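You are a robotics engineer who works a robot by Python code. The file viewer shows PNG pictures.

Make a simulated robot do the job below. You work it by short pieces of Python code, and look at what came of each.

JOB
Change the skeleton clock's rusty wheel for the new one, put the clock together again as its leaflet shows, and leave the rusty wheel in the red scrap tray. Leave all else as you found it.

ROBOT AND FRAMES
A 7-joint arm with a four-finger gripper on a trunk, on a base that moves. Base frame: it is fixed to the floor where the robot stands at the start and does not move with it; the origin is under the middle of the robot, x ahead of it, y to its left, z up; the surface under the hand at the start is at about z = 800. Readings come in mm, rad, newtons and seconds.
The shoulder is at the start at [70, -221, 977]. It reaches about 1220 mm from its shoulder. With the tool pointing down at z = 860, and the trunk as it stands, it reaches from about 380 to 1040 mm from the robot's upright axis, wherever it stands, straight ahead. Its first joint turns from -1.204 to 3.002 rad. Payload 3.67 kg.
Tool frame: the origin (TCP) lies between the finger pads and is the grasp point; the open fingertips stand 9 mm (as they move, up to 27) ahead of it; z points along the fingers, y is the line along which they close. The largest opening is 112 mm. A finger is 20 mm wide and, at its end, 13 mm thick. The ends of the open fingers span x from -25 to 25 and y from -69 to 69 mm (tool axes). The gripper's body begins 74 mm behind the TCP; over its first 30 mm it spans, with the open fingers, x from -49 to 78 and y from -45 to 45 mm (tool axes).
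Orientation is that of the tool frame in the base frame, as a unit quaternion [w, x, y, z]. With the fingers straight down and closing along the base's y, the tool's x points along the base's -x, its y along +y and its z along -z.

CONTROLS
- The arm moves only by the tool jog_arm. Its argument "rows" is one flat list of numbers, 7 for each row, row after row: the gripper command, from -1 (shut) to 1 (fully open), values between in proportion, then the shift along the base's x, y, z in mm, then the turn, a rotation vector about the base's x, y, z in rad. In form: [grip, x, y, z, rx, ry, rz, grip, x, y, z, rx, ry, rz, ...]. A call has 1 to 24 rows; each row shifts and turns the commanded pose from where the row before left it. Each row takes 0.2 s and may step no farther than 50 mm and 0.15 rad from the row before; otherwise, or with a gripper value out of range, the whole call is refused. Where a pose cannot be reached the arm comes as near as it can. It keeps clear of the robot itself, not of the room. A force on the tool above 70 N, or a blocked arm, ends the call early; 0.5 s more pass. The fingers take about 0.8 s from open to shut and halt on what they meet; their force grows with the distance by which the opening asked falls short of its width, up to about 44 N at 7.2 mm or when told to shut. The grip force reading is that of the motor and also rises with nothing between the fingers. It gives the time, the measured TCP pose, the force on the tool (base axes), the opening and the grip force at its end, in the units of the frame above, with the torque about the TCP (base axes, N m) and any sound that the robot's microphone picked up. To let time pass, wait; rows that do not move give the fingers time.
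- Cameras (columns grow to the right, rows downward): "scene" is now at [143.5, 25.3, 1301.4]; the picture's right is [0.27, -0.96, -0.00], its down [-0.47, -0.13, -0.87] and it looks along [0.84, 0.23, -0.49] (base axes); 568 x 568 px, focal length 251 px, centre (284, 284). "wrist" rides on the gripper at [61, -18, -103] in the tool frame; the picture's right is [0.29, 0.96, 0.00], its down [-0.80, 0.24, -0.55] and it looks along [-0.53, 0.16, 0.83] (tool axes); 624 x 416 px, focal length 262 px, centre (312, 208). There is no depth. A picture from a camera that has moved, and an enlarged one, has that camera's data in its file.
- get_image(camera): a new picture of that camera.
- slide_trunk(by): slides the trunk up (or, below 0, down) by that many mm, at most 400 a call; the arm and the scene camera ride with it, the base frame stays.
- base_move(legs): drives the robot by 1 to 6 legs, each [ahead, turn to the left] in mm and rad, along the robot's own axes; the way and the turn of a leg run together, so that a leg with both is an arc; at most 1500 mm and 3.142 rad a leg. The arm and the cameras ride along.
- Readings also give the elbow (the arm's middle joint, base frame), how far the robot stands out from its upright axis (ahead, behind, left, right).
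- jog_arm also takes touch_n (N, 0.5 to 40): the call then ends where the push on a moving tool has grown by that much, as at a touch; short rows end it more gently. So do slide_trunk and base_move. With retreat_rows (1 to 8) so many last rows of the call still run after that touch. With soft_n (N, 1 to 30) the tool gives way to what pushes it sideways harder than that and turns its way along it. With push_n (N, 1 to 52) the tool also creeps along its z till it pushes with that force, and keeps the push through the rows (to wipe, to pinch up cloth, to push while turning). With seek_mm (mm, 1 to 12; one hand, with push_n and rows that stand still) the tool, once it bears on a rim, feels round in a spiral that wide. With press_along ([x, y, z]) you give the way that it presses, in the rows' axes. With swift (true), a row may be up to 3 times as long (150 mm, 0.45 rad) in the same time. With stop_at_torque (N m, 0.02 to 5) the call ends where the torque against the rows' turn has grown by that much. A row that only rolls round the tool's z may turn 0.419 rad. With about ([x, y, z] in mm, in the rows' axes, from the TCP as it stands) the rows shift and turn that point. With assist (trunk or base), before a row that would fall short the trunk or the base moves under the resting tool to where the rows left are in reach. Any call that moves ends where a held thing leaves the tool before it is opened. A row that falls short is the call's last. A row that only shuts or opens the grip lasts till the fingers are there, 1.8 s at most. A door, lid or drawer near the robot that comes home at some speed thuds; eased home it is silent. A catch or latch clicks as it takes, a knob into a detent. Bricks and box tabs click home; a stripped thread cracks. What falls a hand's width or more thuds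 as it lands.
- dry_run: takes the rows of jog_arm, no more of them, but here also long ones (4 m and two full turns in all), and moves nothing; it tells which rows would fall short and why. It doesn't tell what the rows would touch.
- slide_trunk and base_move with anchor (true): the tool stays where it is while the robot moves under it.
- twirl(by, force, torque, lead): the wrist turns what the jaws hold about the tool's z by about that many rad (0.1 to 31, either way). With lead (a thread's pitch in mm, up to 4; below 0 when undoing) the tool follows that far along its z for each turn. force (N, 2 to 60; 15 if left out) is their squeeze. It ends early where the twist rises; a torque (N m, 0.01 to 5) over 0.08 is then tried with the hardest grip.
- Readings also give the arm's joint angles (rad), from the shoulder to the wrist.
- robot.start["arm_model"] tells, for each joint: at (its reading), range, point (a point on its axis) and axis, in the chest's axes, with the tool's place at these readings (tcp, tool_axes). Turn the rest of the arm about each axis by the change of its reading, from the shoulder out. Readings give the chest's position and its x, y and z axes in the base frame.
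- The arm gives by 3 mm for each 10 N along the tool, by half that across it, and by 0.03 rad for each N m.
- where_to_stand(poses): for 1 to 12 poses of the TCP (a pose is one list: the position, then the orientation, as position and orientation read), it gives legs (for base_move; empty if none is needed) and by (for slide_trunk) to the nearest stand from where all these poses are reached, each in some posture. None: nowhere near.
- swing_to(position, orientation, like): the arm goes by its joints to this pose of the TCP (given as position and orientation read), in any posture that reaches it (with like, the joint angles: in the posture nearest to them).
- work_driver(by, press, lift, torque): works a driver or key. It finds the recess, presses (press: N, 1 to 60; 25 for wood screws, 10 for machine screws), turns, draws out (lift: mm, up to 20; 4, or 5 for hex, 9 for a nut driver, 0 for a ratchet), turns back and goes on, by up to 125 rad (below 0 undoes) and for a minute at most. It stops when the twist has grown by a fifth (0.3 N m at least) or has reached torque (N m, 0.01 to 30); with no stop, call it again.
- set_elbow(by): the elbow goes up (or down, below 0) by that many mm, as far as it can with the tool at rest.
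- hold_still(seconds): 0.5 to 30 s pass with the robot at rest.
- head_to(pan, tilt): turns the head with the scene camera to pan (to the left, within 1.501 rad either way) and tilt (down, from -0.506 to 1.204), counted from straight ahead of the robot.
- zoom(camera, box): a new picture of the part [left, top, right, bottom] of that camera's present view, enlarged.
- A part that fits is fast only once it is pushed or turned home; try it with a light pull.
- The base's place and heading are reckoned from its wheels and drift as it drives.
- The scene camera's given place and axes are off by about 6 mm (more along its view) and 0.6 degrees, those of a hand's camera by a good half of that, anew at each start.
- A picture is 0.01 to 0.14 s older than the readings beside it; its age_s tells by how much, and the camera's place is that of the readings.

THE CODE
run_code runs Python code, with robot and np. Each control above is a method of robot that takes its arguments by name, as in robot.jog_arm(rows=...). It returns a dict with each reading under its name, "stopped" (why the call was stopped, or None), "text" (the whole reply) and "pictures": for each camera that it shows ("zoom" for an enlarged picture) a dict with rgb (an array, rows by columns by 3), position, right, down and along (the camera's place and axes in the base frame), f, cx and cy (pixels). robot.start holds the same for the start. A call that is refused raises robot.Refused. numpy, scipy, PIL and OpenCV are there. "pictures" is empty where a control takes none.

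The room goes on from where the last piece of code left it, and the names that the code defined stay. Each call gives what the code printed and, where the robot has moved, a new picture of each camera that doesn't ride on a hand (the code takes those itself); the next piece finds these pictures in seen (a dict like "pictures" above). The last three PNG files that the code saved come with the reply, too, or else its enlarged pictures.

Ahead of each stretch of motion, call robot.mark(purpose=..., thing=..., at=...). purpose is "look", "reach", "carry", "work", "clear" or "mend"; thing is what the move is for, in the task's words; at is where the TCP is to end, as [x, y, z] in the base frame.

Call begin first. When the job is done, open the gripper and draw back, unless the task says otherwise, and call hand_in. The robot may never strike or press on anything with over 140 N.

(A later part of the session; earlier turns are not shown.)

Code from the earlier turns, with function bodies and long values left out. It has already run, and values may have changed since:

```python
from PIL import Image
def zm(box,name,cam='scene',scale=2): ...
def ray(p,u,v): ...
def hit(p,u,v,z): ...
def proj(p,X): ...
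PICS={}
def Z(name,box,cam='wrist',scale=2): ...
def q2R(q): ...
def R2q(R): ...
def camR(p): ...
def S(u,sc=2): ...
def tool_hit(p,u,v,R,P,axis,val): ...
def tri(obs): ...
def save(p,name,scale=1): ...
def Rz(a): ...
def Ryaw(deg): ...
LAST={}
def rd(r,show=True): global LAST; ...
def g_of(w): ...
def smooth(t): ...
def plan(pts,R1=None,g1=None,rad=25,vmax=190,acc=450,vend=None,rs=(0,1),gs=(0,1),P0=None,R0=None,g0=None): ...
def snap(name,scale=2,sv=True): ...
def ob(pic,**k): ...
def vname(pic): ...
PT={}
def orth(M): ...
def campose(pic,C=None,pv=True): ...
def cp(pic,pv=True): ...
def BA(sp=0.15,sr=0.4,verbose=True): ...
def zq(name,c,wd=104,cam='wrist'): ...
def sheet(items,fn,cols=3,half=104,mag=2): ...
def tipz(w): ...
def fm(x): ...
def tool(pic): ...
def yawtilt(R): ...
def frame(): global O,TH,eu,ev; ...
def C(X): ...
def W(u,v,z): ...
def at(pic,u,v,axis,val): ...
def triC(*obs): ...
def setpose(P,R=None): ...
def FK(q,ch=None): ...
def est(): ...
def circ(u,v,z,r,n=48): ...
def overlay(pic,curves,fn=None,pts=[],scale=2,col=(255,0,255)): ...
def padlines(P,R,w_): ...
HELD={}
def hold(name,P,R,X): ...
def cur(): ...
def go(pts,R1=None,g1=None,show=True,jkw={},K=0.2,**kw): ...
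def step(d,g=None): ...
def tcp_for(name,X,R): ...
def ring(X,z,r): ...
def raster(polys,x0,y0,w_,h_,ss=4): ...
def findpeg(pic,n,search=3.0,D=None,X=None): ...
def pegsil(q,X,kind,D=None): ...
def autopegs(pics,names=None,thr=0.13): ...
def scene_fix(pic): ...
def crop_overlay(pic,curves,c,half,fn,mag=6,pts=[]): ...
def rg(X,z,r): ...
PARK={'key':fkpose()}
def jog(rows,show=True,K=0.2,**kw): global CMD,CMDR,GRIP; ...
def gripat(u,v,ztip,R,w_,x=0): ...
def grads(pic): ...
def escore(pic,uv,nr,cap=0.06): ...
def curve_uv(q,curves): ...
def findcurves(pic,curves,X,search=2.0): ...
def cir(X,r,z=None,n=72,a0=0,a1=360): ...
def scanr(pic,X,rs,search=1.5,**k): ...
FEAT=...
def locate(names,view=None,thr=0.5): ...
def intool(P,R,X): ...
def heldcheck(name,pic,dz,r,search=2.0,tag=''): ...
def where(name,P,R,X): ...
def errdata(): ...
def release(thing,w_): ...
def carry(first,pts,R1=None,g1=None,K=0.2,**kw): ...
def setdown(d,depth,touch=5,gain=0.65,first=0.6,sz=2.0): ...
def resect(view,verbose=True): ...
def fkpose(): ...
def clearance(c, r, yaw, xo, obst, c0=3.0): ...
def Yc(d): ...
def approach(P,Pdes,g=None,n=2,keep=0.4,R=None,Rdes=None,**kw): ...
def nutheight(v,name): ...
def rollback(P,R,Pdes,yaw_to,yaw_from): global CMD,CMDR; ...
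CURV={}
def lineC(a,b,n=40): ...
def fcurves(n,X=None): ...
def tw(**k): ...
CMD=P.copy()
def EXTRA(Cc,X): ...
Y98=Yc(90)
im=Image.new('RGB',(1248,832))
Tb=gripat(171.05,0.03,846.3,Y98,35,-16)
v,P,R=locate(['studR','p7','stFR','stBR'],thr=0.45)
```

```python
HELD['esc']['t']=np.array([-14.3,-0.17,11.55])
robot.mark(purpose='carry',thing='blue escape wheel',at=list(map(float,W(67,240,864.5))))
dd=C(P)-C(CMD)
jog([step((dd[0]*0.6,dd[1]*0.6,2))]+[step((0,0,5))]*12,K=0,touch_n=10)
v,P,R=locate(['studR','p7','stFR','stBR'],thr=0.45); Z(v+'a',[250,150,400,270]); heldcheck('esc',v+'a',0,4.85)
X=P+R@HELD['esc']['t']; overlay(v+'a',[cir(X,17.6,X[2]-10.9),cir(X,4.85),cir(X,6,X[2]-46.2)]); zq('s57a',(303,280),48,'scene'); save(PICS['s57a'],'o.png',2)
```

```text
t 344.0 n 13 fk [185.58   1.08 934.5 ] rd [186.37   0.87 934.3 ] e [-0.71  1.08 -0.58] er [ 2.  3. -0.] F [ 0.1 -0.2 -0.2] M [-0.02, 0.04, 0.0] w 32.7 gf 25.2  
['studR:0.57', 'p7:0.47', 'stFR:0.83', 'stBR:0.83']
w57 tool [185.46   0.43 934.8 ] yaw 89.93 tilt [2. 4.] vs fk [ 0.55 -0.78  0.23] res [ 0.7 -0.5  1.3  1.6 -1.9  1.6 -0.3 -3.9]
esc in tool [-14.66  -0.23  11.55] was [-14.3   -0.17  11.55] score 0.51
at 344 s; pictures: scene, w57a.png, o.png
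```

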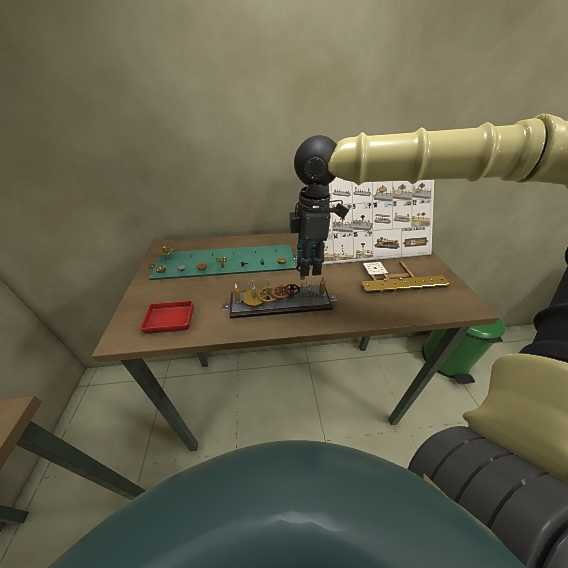

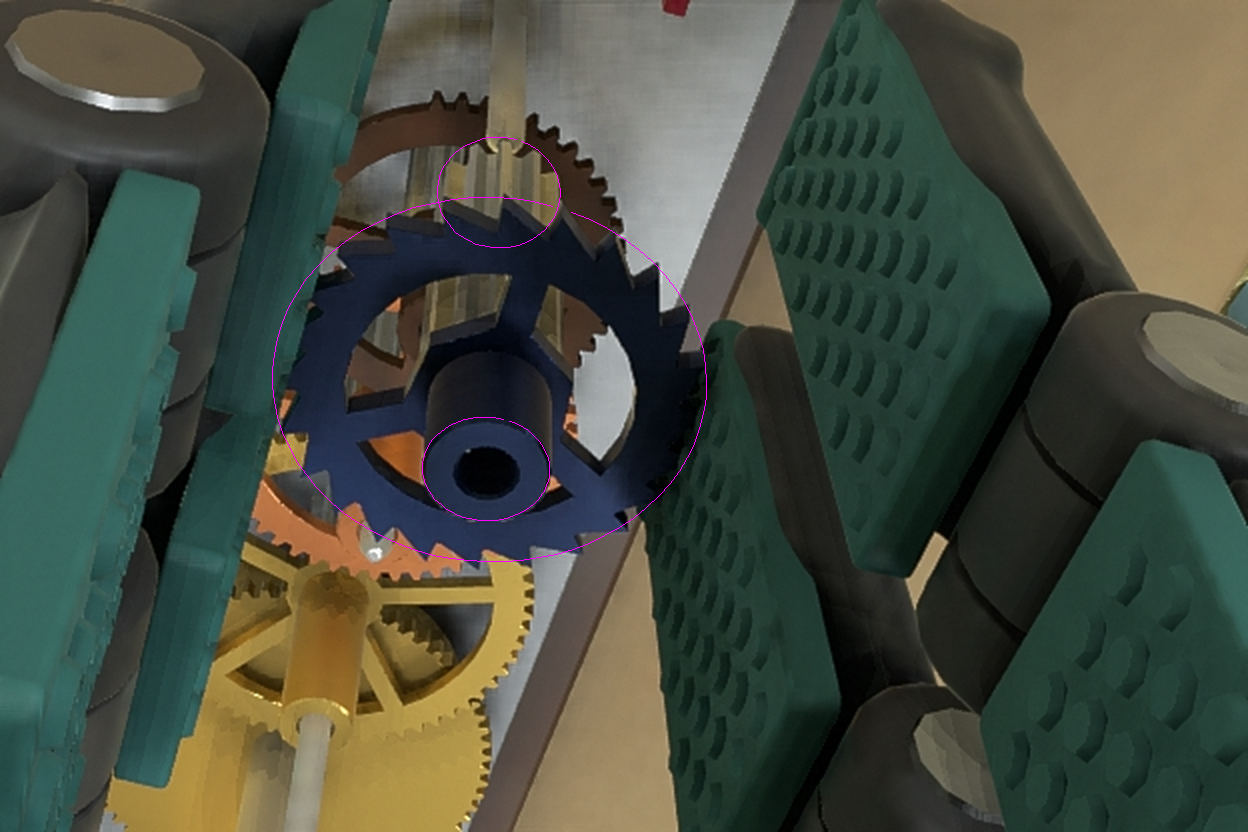

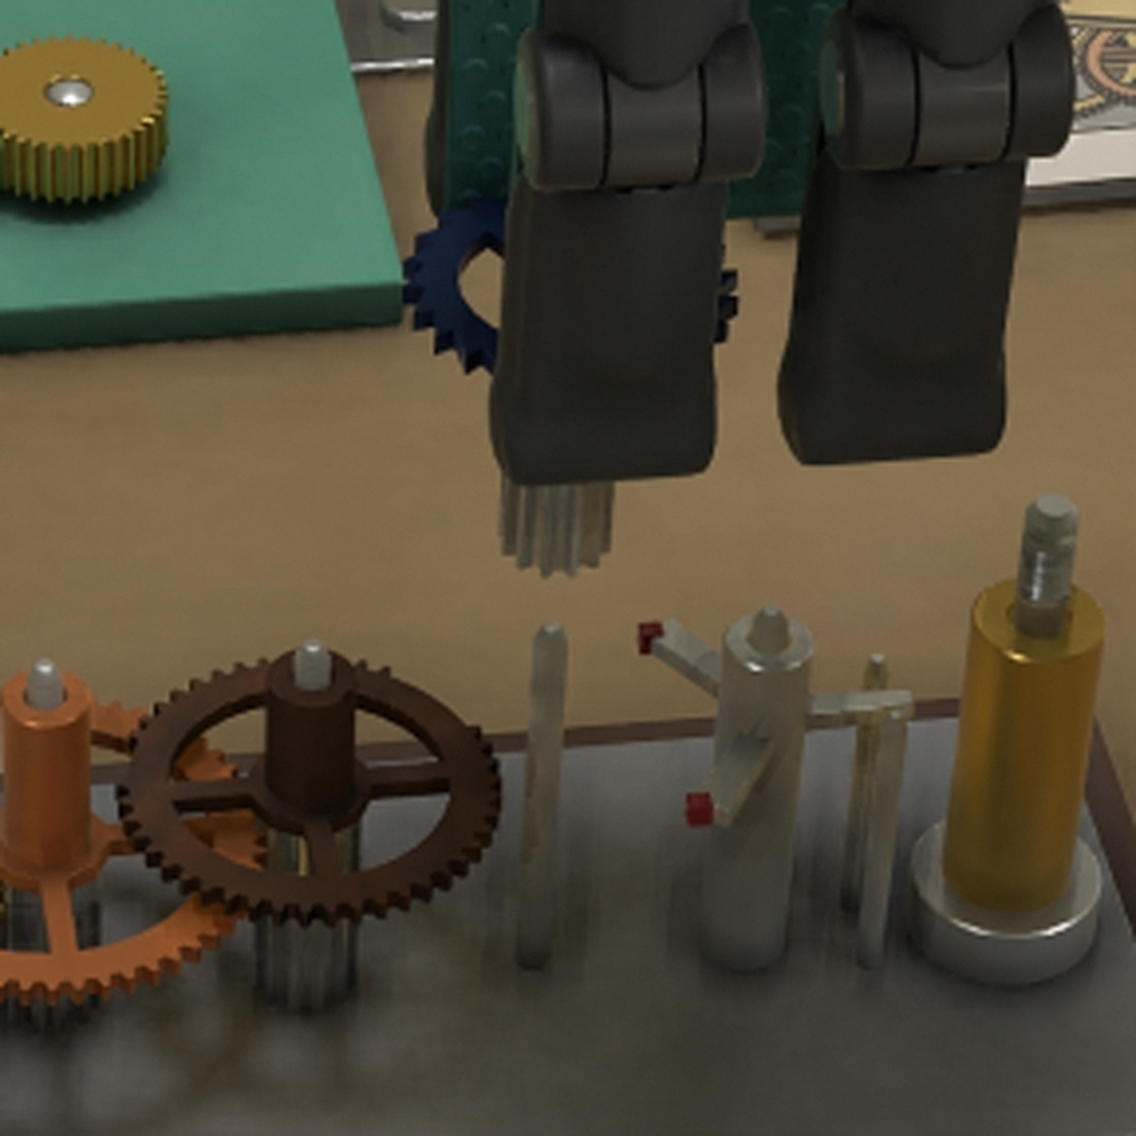

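```python
HELD['escfoot']=dict(t=np.array([-14.1,-0.2,57.75])); HELD['esc']['t']=np.array([-14.6,-0.2,11.55])
T=tcp_for('escfoot',[*PT['B5'][:2],825.5],Y98); c0=CMD.copy()
go([c0+[0,0,10],[T[0],T[1],c0[2]+10],T],Y98,rad=[6,25],vend=200)
v,P,R=locate(['B6','matBR','blueP','B4']); Z(v+'a',[250,150,400,270]); heldcheck('esc',v+'a',0,4.85); d=where('escfoot',P,R,PT['B5'])
X=P+R@HELD['escfoot']['t']; overlay(v+'a',[cir(X,6),cir(PT['B5'],1.95,806.7)]); zq('tmp',(255,250),32,'scene'); save(PICS['tmp'],'o.png')
```

```text
t 347.4 n 15 fk [ 65.7  240.35 882.75] rd [ 65.38 239.87 883.3 ] e [-1.36  0.25 -0.5 ] er [ 0.  1. -1.] F [-0.1  0.1 -0.4] M [-0.01, 0.0, -0.01] w 32.7 gf 25.7  
['B6:0.1', 'blueP:0.71', 'B4 NO 0.26']
w58 tool [ 65.97 240.58 882.24] yaw 90.04 tilt [-0.  2.] vs fk [-0.19 -0.18  0.17] res [-0.7  0.8  0.9 -1.3]
esc in tool [-14.08  -0.19  11.55] was [-14.6   -0.2   11.55] score 0.53 
escfoot at [ 51.85 240.64 824.49] to go [ 1.11 -0.33 -3.2 ]
at 347 s; pictures: scene, w58a.png, o.png
```

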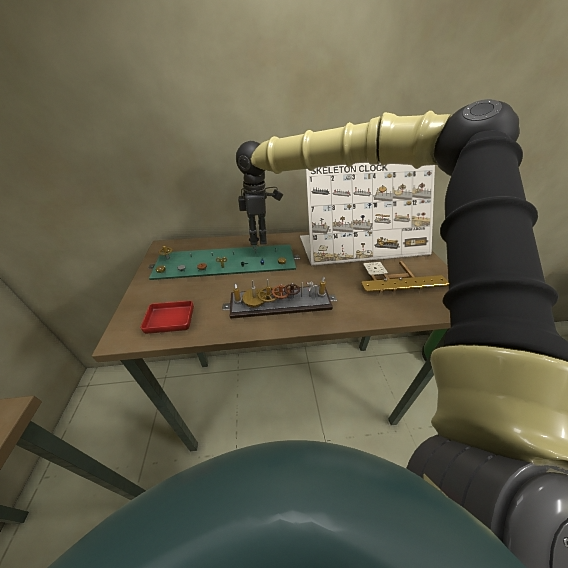

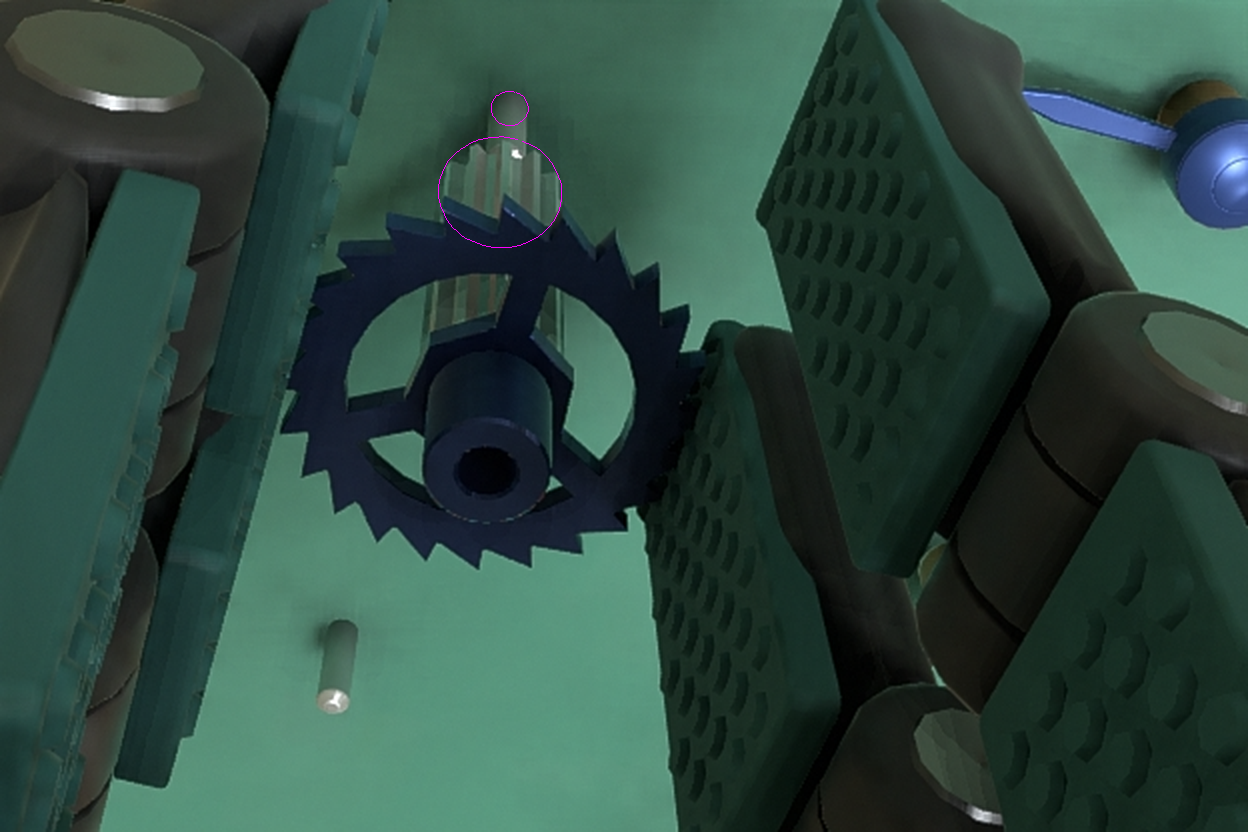

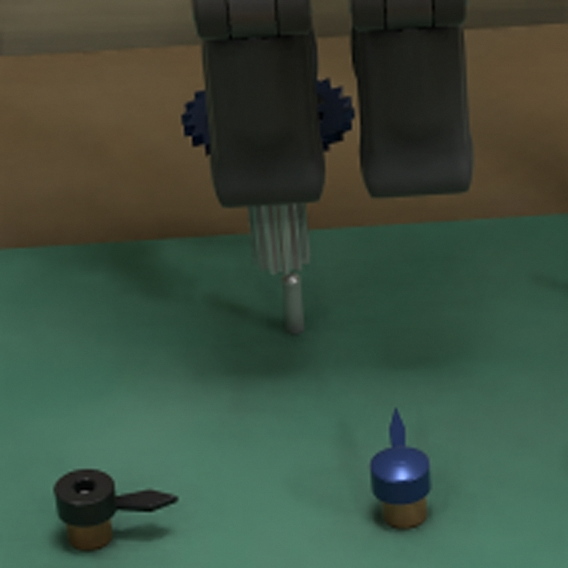

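```python
setdown((1.3,-0.3),21,touch=4,gain=0.75,sz=3.0,first=1)
v,P,R=locate(['B6','blueP']); Z(v+'a',[250,150,400,270],scale=1); heldcheck('esc',v+'a',0,4.85); d=where('escfoot',P,R,PT['B5']); zq('tmp',(255,250),32,'scene'); save(PICS['tmp'],'o.png')
```

```text
t 349.7 n 8 fk [ 66.21 240.14 864.74] rd [ 66.45 239.61 865.1 ] e [-1.55  0.21  0.  ] er [-0. -0. -1.] F [3.  1.6 1.7] M [-0.04, -0.09, -0.05] w 32.7 gf 25.9 stopped in row 8 (touch) 
['B6:0.09', 'blueP:0.69']
w59 tool [ 65.98 240.25 864.49] yaw 90.0 tilt [-0.  1.] vs fk [-0.12 -0.35  0.25] res [-1.1  0.6  1.1 -0.6]
esc in tool [-15.02  -0.04  11.55] was [-14.6   -0.2   11.55] score 0.57 
escfoot at [ 51.88 240.38 806.74] to go [ 1.08 -0.07 14.55]
at 350 s; pictures: scene, w59a.png, o.png
```

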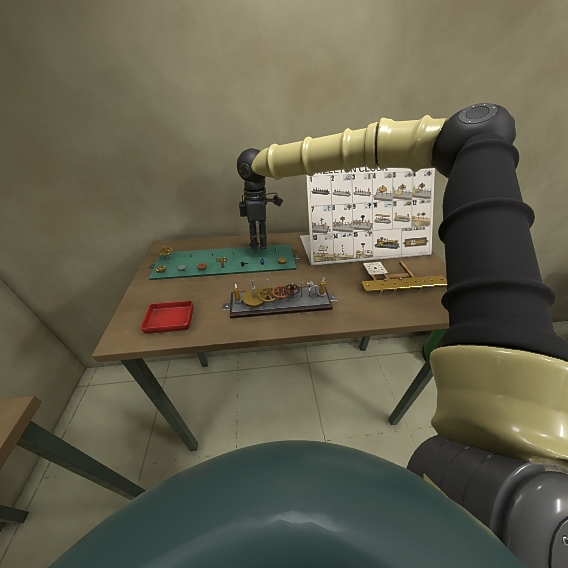

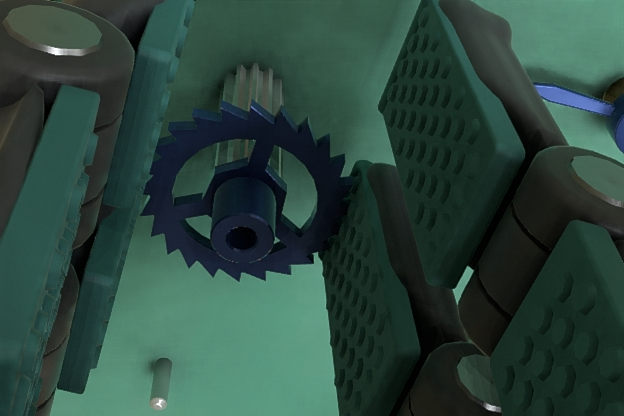

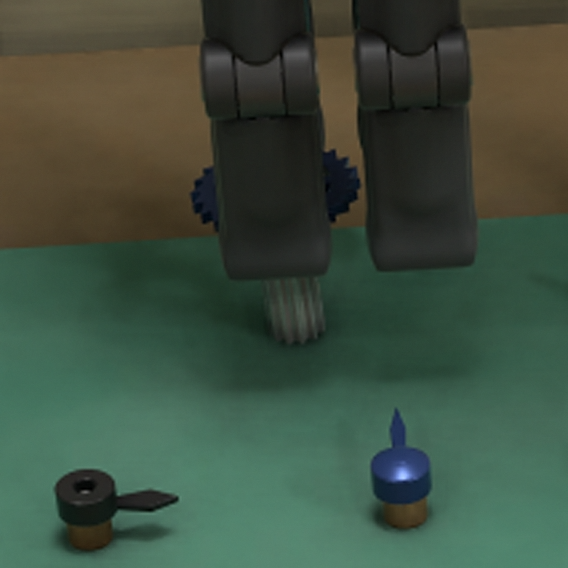

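```python
PARK['esc']=(P.copy(),R.copy())
release('blue escape wheel',43)
Tr=gripat(144.5,0.05,841.4,Y98,41,-15); c0=CMD.copy()
robot.mark(purpose='reach',thing='rusty wheel',at=list(map(float,Tr)))
go([[c0[0],c0[1],925],[Tr[0],Tr[1],930],Tr+[0,0,6]],Y98,g_of(52),rad=[22,20],gs=(0.2,0.7),vend=200)
v,P,R=locate(['studR','p7','p5','p4','B3'],thr=0.45); print('rim centre in tool',intool(P,R,W(144.5,0.05,845.4)))
Z(v+'a',[230,100,470,290]); overlay(v+'a',[cir(PT['p5'],21.7,845.4),cir(PT['p4'],26.3,840.5)]+padlines(P,R,LAST['grip_width']),pts=[PT['p6'],PT['p5']])
```

```text
t 350.3 n 1 fk [ 64.24 239.   863.32] rd [ 64.35 238.41 862.9 ] e [-3.53 -0.93 -1.41] er [-1. -2.  1.] F [0.9 0.8 0.6] M [-0.02, 0.05, 0.0] w 42.8 gf 0.1  
t 353.9 n 16 fk [158.95  -0.49 873.64] rd [159.07  -1.07 873.5 ] e [-0.55 -0.54 -0.49] er [ 1. -3. -1.] F [-0.7  0.1  0.2] M [0.01, 0.01, 0.01] w 51.6 gf 0.0  
['studR NO 0.43', 'p7:0.54', 'p5 NO 0.4', 'p4 NO 0.4', 'B3:0.09']
w60 tool [158.84  -0.78 874.23] yaw 89.9 tilt [ 1. -2.] vs fk [-0.11 -0.79  0.59] res [ 0.   0.2  0.  -0. ]
rim centre in tool [-14.33  -0.74  28.84]
at 354 s; pictures: scene, w60a.png
```

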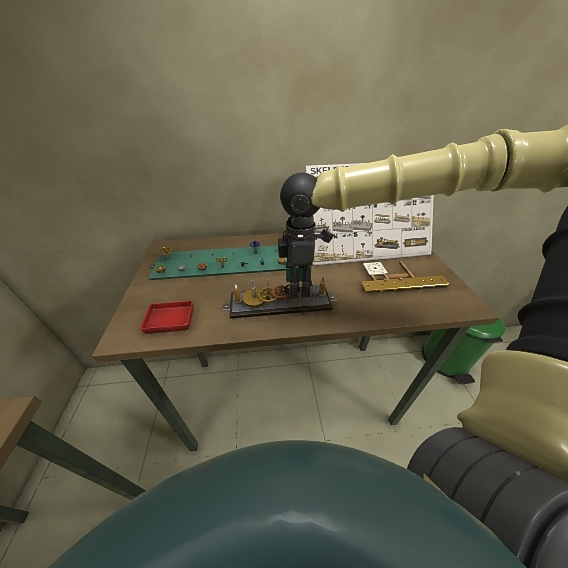

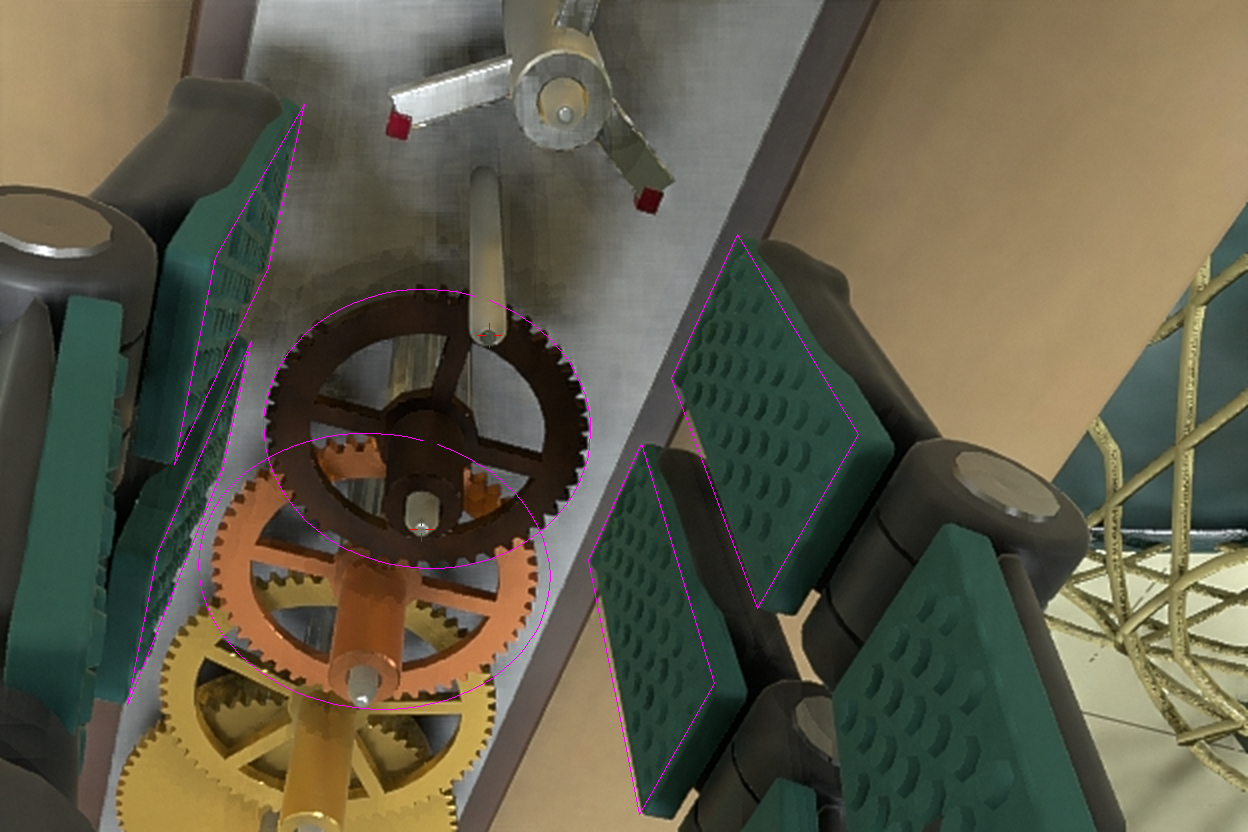

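```python
approach(P,Tr,g_of(47),n=3,touch_n=4)
v,P,R=locate(['studR','p7','B3'],thr=0.45); t=intool(P,R,W(144.5,0.05,845.4)); print('rim centre in tool',t)
if abs(t[1])<1.6 and 21<t[2]<24.3 and not LAST['stopped']:
    jog([step((0,-0.4*t[1],0),g_of(45)),step((0,0,0),g_of(35))],K=0)
    v,P,R=locate(['studR','p7','B3'],thr=0.45); hold('rust',P,R,W(144.5,0.05,861.2))
Z(v+'a',[250,150,400,270],scale=1)
```

```text
t 354.8 n 3 fk [158.6    0.91 867.72] rd [158.37   0.35 867.5 ] e [-1.12  0.57 -0.33] er [ 1. -2. -3.] F [ 0.2  1.2 -0.3] M [0.02, 0.0, -0.01] w 46.8 gf 0.0  
['studR NO 0.45', 'p7:0.47', 'B3:0.09']
w61 tool [158.87  -0.07 867.96] yaw 89.87 tilt [ 2. -1.] vs fk [-0.08 -1.46  0.15] res [ 0.4 -0.1  0.1  0.3]
rim centre in tool [-14.34  -0.05  22.59]
t 356.1 n 2 fk [158.78   0.76 867.74] rd [158.6    0.52 867.8 ] e [-0.94  0.4  -0.31] er [ 1.  2. -1.] F [ 0.4 -0.6 -0.1] M [-0.01, 0.05, 0.01] w 41.0 gf 25.9  
['studR:0.46', 'p7:0.51', 'B3 NO None']
w62 tool [159.14   0.15 868.3 ] yaw 89.95 tilt [1. 2.] vs fk [ 0.06 -0.78  0.75] res [ 0.1 -0.9 -0.   1.1]
held rust [-14.63   0.09   7.12]
at 356 s; pictures: scene, w62a.png
```

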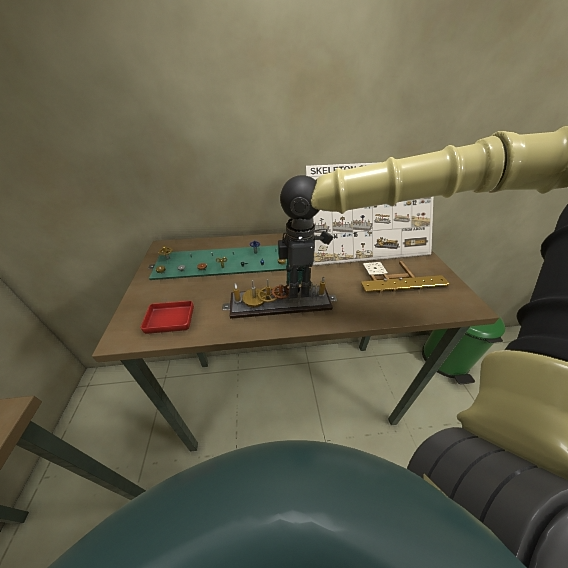

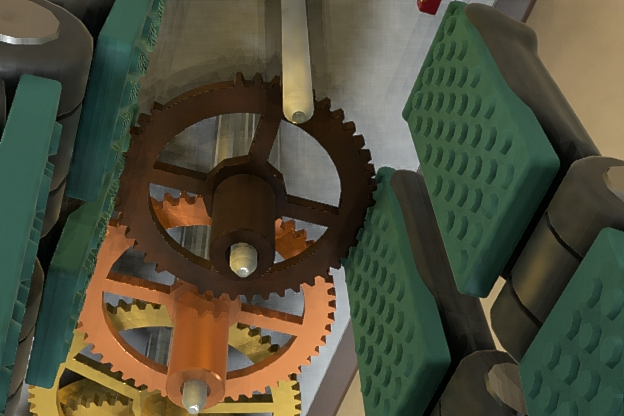

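```python
robot.mark(purpose='carry',thing='rusty wheel',at=list(map(float,W(-165,-15,856))))
zq('s62t',(167,316),70,'scene'); save(PICS['s62t'],'tray.png',1)
dd=C(P)-C(CMD)
jog([step((dd[0]*0.6,dd[1]*0.6,2))]+[step((0,0,5))]*11,K=0,touch_n=10)
v,P,R=locate(['studR','p7','stFR','stBR','B3'],thr=0.45); Z(v+'a',[250,130,430,270],scale=1)
```

```text
t 358.9 n 12 fk [159.27   0.93 925.02] rd [159.28   1.02 924.4 ] e [-0.11  0.7  -0.04] er [ 1. -2.  0.] F [ 0.6 -0.8 -0.6] M [0.0, 0.01, -0.01] w 41.0 gf 25.8  
['studR NO 0.4', 'p7:0.51', 'stFR:0.83', 'B3:0.09']
w63 tool [159.63  -0.42 924.97] yaw 89.99 tilt [-1. -1.] vs fk [ 0.25 -1.17 -0.53] res [ 0.7  0.8 -0.3 -0.7  0.1 -0.3]
at 359 s; pictures: scene, tray.png, w63a.png
```

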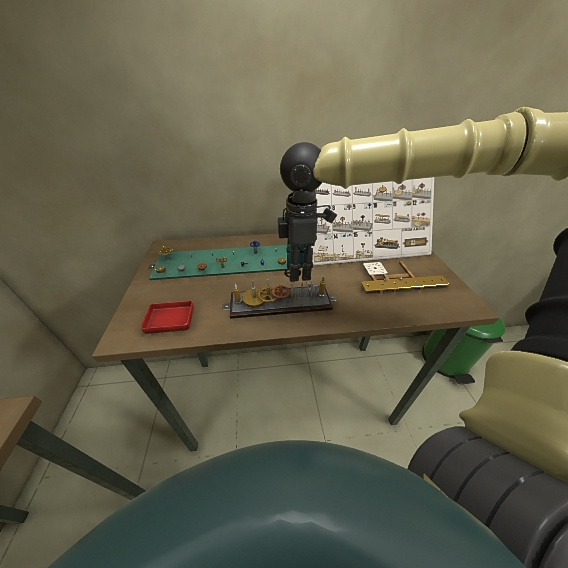

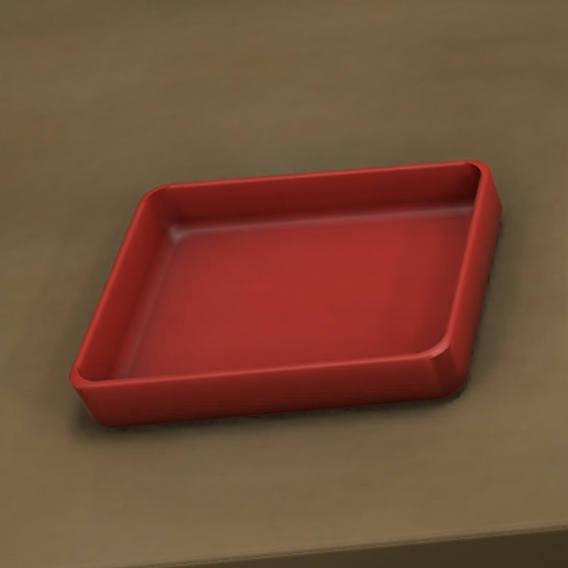

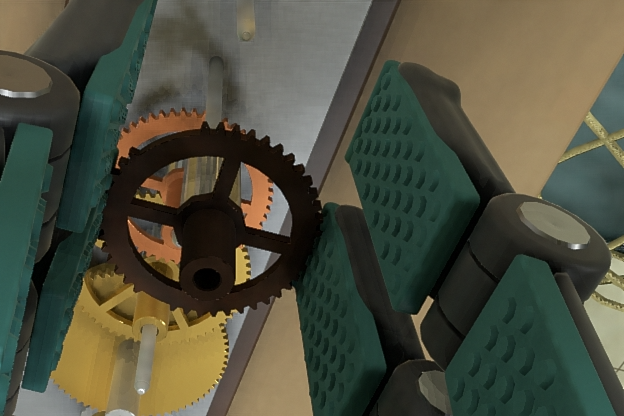

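```python
print('front bottom',at('s62t',560,830,'z',799.7)); vf=at('s62t',560,830,'z',799.7)[1]; zr=at('s62t',540,736,'v',vf-1)[2]; print('rim z',zr)
cs=np.array([at('s62t',*uv,'z',zr) for uv in [(292,374),(980,318),(900,704),(132,776)]]); print(cs); tc=cs.mean(0); print(tc)
HELD['rustfoot']=dict(t=np.array([-14.6,0,53.3]))
T=tcp_for('rustfoot',W(tc[0],tc[1],809),Y98); c0=CMD.copy()
robot.mark(purpose='carry',thing='rusty wheel',at=list(map(float,T-[0,0,6])))
go([c0+[0,0,32],[T[0],T[1],c0[2]+32],T],Y98,rad=[14,35],vend=200)
v,P,R=locate([]); Z(v+'a',[130,20,520,320],scale=1); zq('tmp',(167,305),70,'scene'); save(PICS['tmp'],'o.png'); print(LAST['elbow'])
```

```text
front bottom [-174.14  -70.3   799.7 ]
rim z 822.2977434960196
[[-227.63   10.24  822.3 ]
 [-119.68   10.5   822.3 ]
 [-118.44  -71.2   822.3 ]
 [-227.29  -72.14  822.3 ]]
[-173.26  -30.65  822.3 ]
t 363.0 n 18 fk [-160.31  -32.26  863.66] rd [-160.74  -31.84  863.4 ] e [-1.65 -1.61  1.36] er [-1. -1.  0.] F [ 0.8  0.1 -0.9] M [-0.01, 0.0, 0.01] w 41.0 gf 26.1  
[]
w64 tool [-160.47  -31.98  863.83] yaw 90.0 tilt [-2.  0.] vs fk [-0.72  0.77  0.05] res []
[641.4, -120.4, 1271.2]
at 363 s; pictures: scene, w64a.png, o.png
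```

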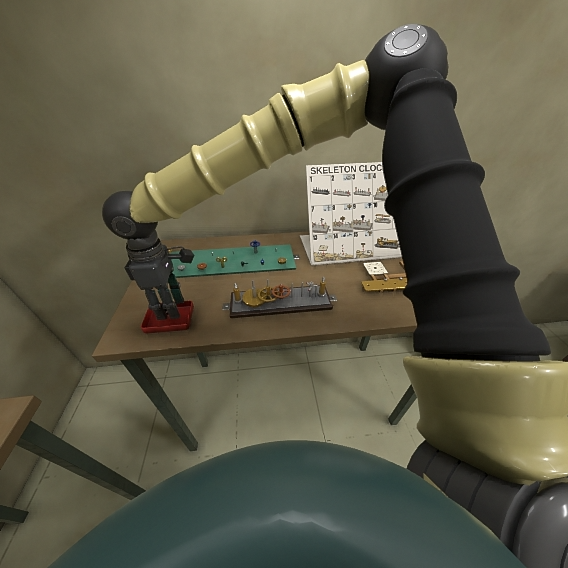

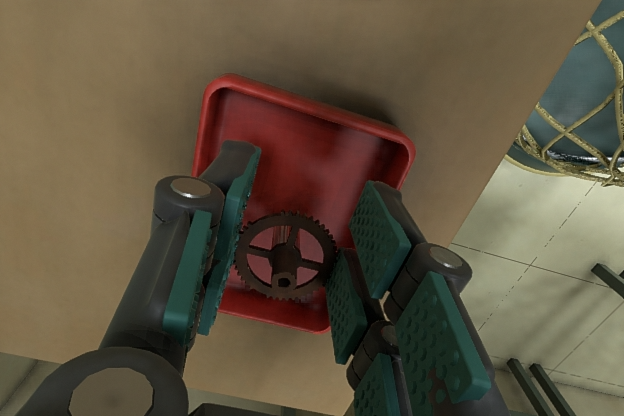

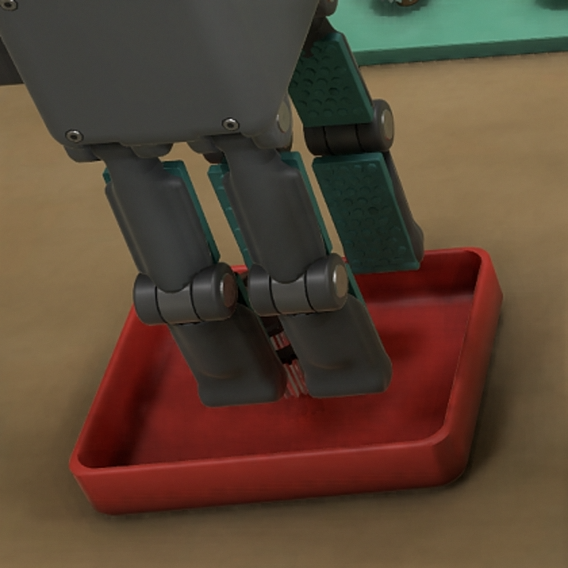

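```python
setdown((0.5,0.5),13,touch=3,gain=1,sz=2.0,first=2)
print('foot z',fkpose()[0][2]-53.3)
if LAST['stopped']:
    release('rusty wheel',54)
zq('tmp',(167,305),70,'scene'); save(PICS['tmp'],'o.png'); zq('tmp2',(320,180),330); save(PICS['tmp2'],'o2.png')
```

```text
t 364.7 n 7 fk [-159.4   -31.85  855.73] rd [-159.2   -31.67  855.2 ] e [-0.92 -1.38  0.  ] er [-1. -1.  0.] F [-0.6 -0.3  0.7] M [0.05, -0.02, 0.04] w 41.0 gf 26.0 stopped in row 6 (touch) 
foot z 802.4277952673824
t 365.3 n 1 fk [-159.84  -32.08  856.46] rd [-159.97  -31.45  856.1 ] e [-1.35 -1.61  0.73] er [ 0. -2.  2.] F [-0.3  0.1  0.3] M [-0.01, 0.01, 0.0] w 53.9 gf 0.1
at 365 s; pictures: scene, o.png, o2.png
```

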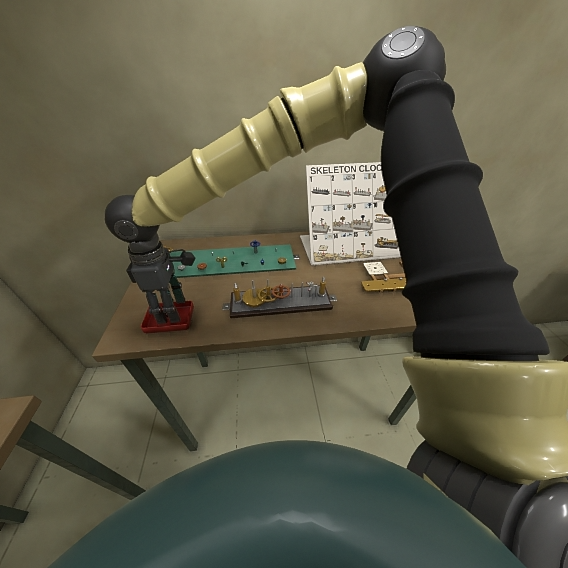

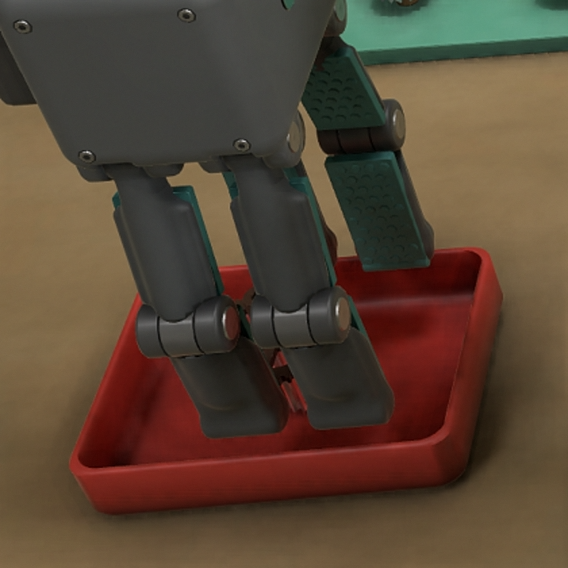

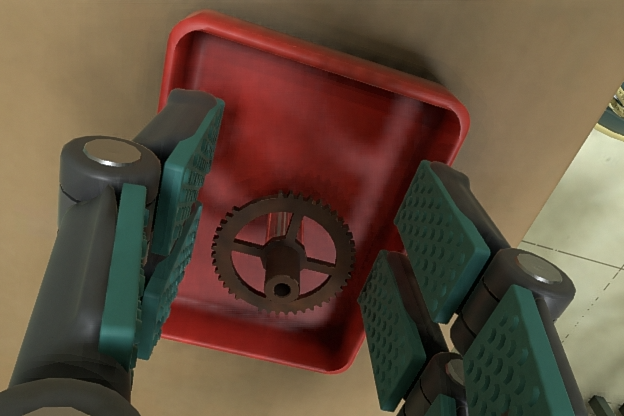

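```python
cn=C(PT['newtop']); print(cn); FEAT['newtop']=[(4.75,0),(2.55,0)]
Tn=gripat(cn[0],cn[1],832.7,Y98,41,-15); c0=CMD.copy()
robot.mark(purpose='reach',thing='new wheel',at=list(map(float,Tn)))
go([[c0[0],c0[1],918],[Tn[0],Tn[1],918],Tn+[0,0,0.5]],Y98,g_of(53),rad=[22,22],vend=200)
PT['nutLP']=np.r_[PT['F1'][:2],819.6]; FEAT['nutLP']=[(3.4,0)]
v,P,R=locate(['B2','newtop','nutLP','ratP'],thr=0.45); print('hub top in tool',intool(P,R,PT['newtop']))
Z(v+'a',[230,130,440,290]); overlay(v+'a',[cir(PT['newtop'],21.7,836.7),cir(PT['newtop'],4.85)]+padlines(P,R,LAST['grip_width'])); zq('tmp',(167,305),70,'scene'); save(PICS['tmp'],'o.png')
```

```text
[-237.4   240.2   852.53]
t 369.2 n 17 fk [-221.63  241.25  858.62] rd [-222.17  241.84  858.2 ] e [ 0.77  1.05 -1.31] er [-1. -0. -1.] F [-0.4 -0.2 -0.6] M [0.01, 0.01, 0.0] w 53.9 gf 0.2  
['B2 NO 0.17', 'newtop:0.53', 'nutLP NO 0.25', 'ratP:0.84']
w65 tool [-221.86  241.32  858.47] yaw 89.84 tilt [-1.  2.] vs fk [-0.89  0.74 -0.44] res [-0.7 -1.1  0.6  1.3]
hub top in tool [-15.55   1.15   5.93]
at 369 s; pictures: scene, w65a.png, o.png
```

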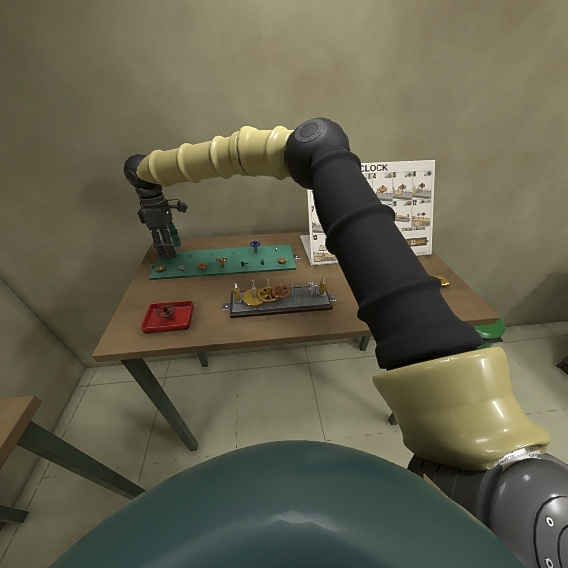

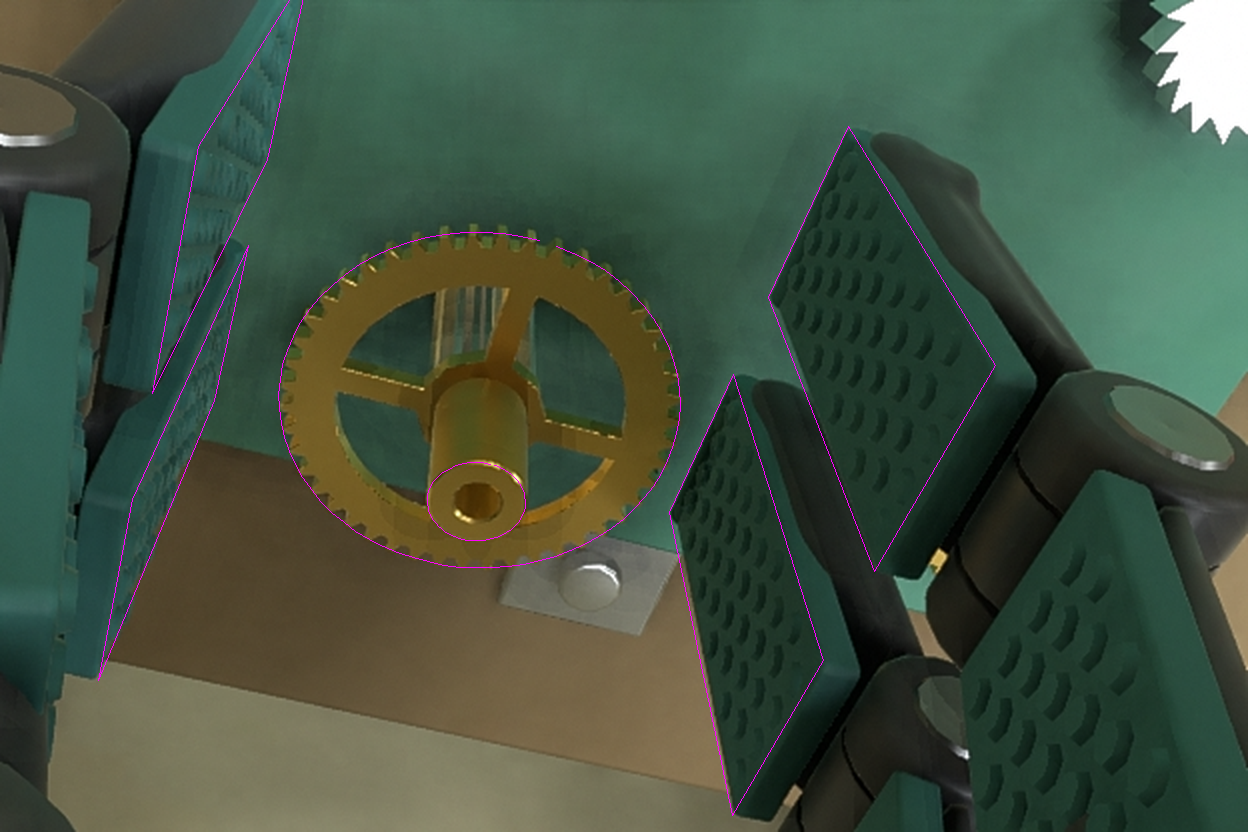

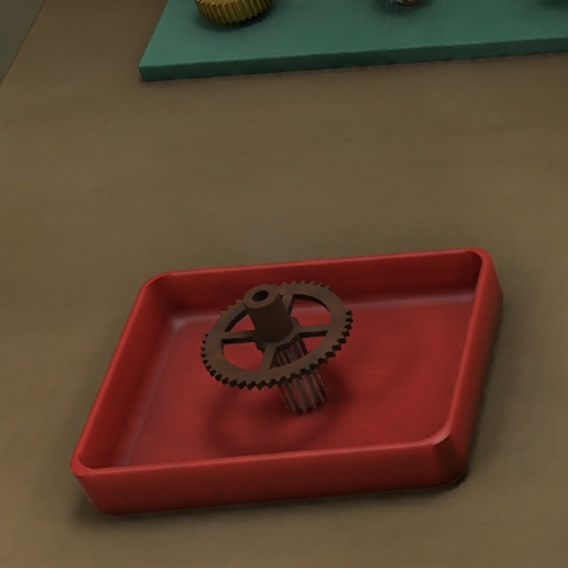

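```python
d=Tn-0.5*(P-CMD)-CMD
jog([[g_of(47),*d,0,0,0],step((0,0,0),g_of(43.5)),step((0,0,0),g_of(34.5))],K=0)
v,P,R=locate(['B2','ratP'],thr=0.45); hold('new',P,R,PT['newtop'])
Z(v+'a',[250,150,400,270]); HELD['new']['t']=heldcheck('new',v+'a',0,4.75); X=P+R@HELD['new']['t']; overlay(v+'a',[cir(X,21.7,X[2]-15.8),cir(X,4.75),cir(X,6,X[2]-46.2)]); zq('tmp',(165,250),36,'scene'); save(PICS['tmp'],'o.png')
```

```text
t 370.9 n 3 fk [-222.66  240.54  859.43] rd [-223.12  240.87  859.  ] e [-0.06  0.8  -0.61] er [-1.  5.  0.] F [-0.  -0.5  0.5] M [0.02, 0.05, -0.01] w 40.8 gf 26.7  
['B2 NO 0.17', 'ratP:0.84']
w66 tool [-222.9   240.56  859.34] yaw 89.99 tilt [-1.  6.] vs fk [-0.82  0.43 -0.39] res [-0.1  0.1]
held new [-14.51   0.33   6.81]
new in tool [-14.9   -0.16   6.81] was [-14.51   0.33   6.81] score 0.52
at 371 s; pictures: scene, w66a.png, o.png
```

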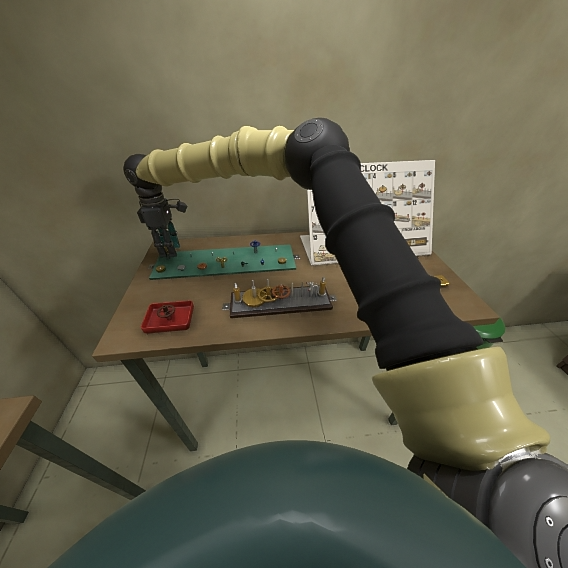

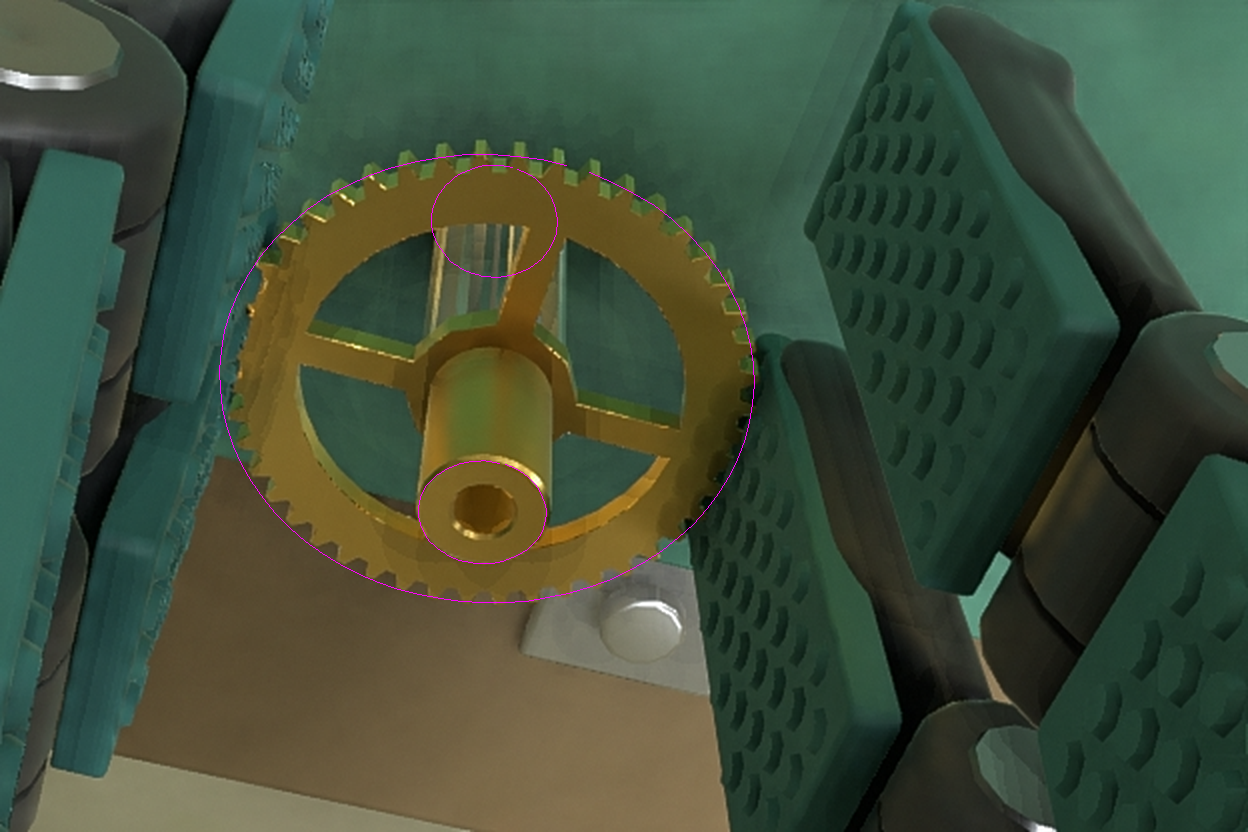

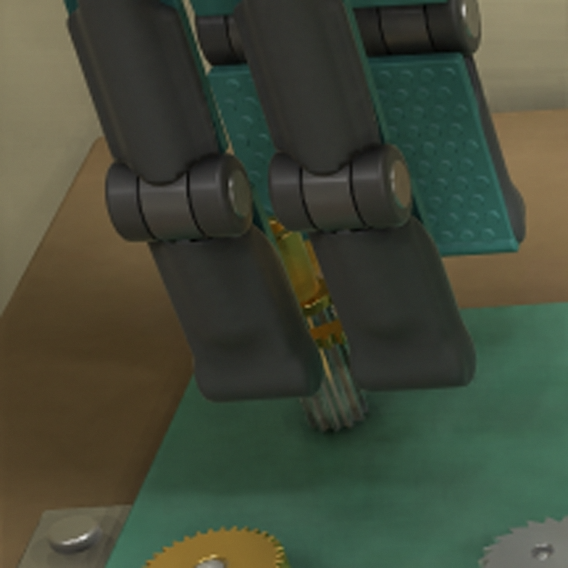

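```python
HELD['newfoot']=dict(t=np.array([-14.6,0.1,53.0]))
T=tcp_for('newfoot',W(144.5,0.05,872),Y98); c0=CMD.copy(); dd=C(P)-C(CMD)
robot.mark(purpose='carry',thing='new wheel',at=list(map(float,T-[0,0,57])))
rows=[step((dd[0]*0.5,dd[1]*0.5,2)),step((0,0,4)),step((0,0,6)),step((0,0,7))]; P0=CMD+sum(np.array(r_[1:4]) for r_ in rows)
rows+=plan([[P0[0],P0[1],958],[T[0],T[1],962],T],Y98,P0=P0,rad=[35,14],vend=200); print(len(rows)); jog(rows)
v,P,R=locate(['studR','p7','stFR','stBR','B3','B2'],thr=0.45); Z(v+'a',[250,130,400,270]); HELD['new']['t']=heldcheck('new',v+'a',0,4.75); d=where('newfoot',P,R,PT['p5'])
X=P+R@HELD['newfoot']['t']; Xt=P+R@HELD['new']['t']; overlay(v+'a',[cir(X,6),cir(Xt,4.75),cir(Xt,21.7,Xt[2]-15.8),cir(PT['p5'],2,814.6)],pts=[PT['p5'],PT['p6']])
zq('s67a',(292,280),32,'scene'); save(PICS['s67a'],'o.png',2)
```

```text
25
t 376.6 n 25 fk [157.86   1.05 924.37] rd [157.78   0.44 923.4 ] e [-1.24  0.9  -0.63] er [1. 4. 2.] F [-0.8 -0.3 -0.3] M [-0.02, -0.01, -0.02] w 40.8 gf 26.2  
['studR NO 0.4', 'p7:0.52', 'stFR:0.83', 'B3:0.1', 'B2:0.07']
w67 tool [157.7    0.44 924.13] yaw 90.04 tilt [0. 5.] vs fk [-0.37 -1.13 -1.08] res [ 0.8  0.7 -0.7 -0.5  0.1 -0.3 -0.2  0.1]
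new in tool [-14.35   0.07   6.81] was [-14.9   -0.16   6.81] score 0.44 
newfoot at [143.04   0.09 871.15] to go [ 1.46 -0.06 -5.55]
at 377 s; pictures: scene, w67a.png, o.png
```

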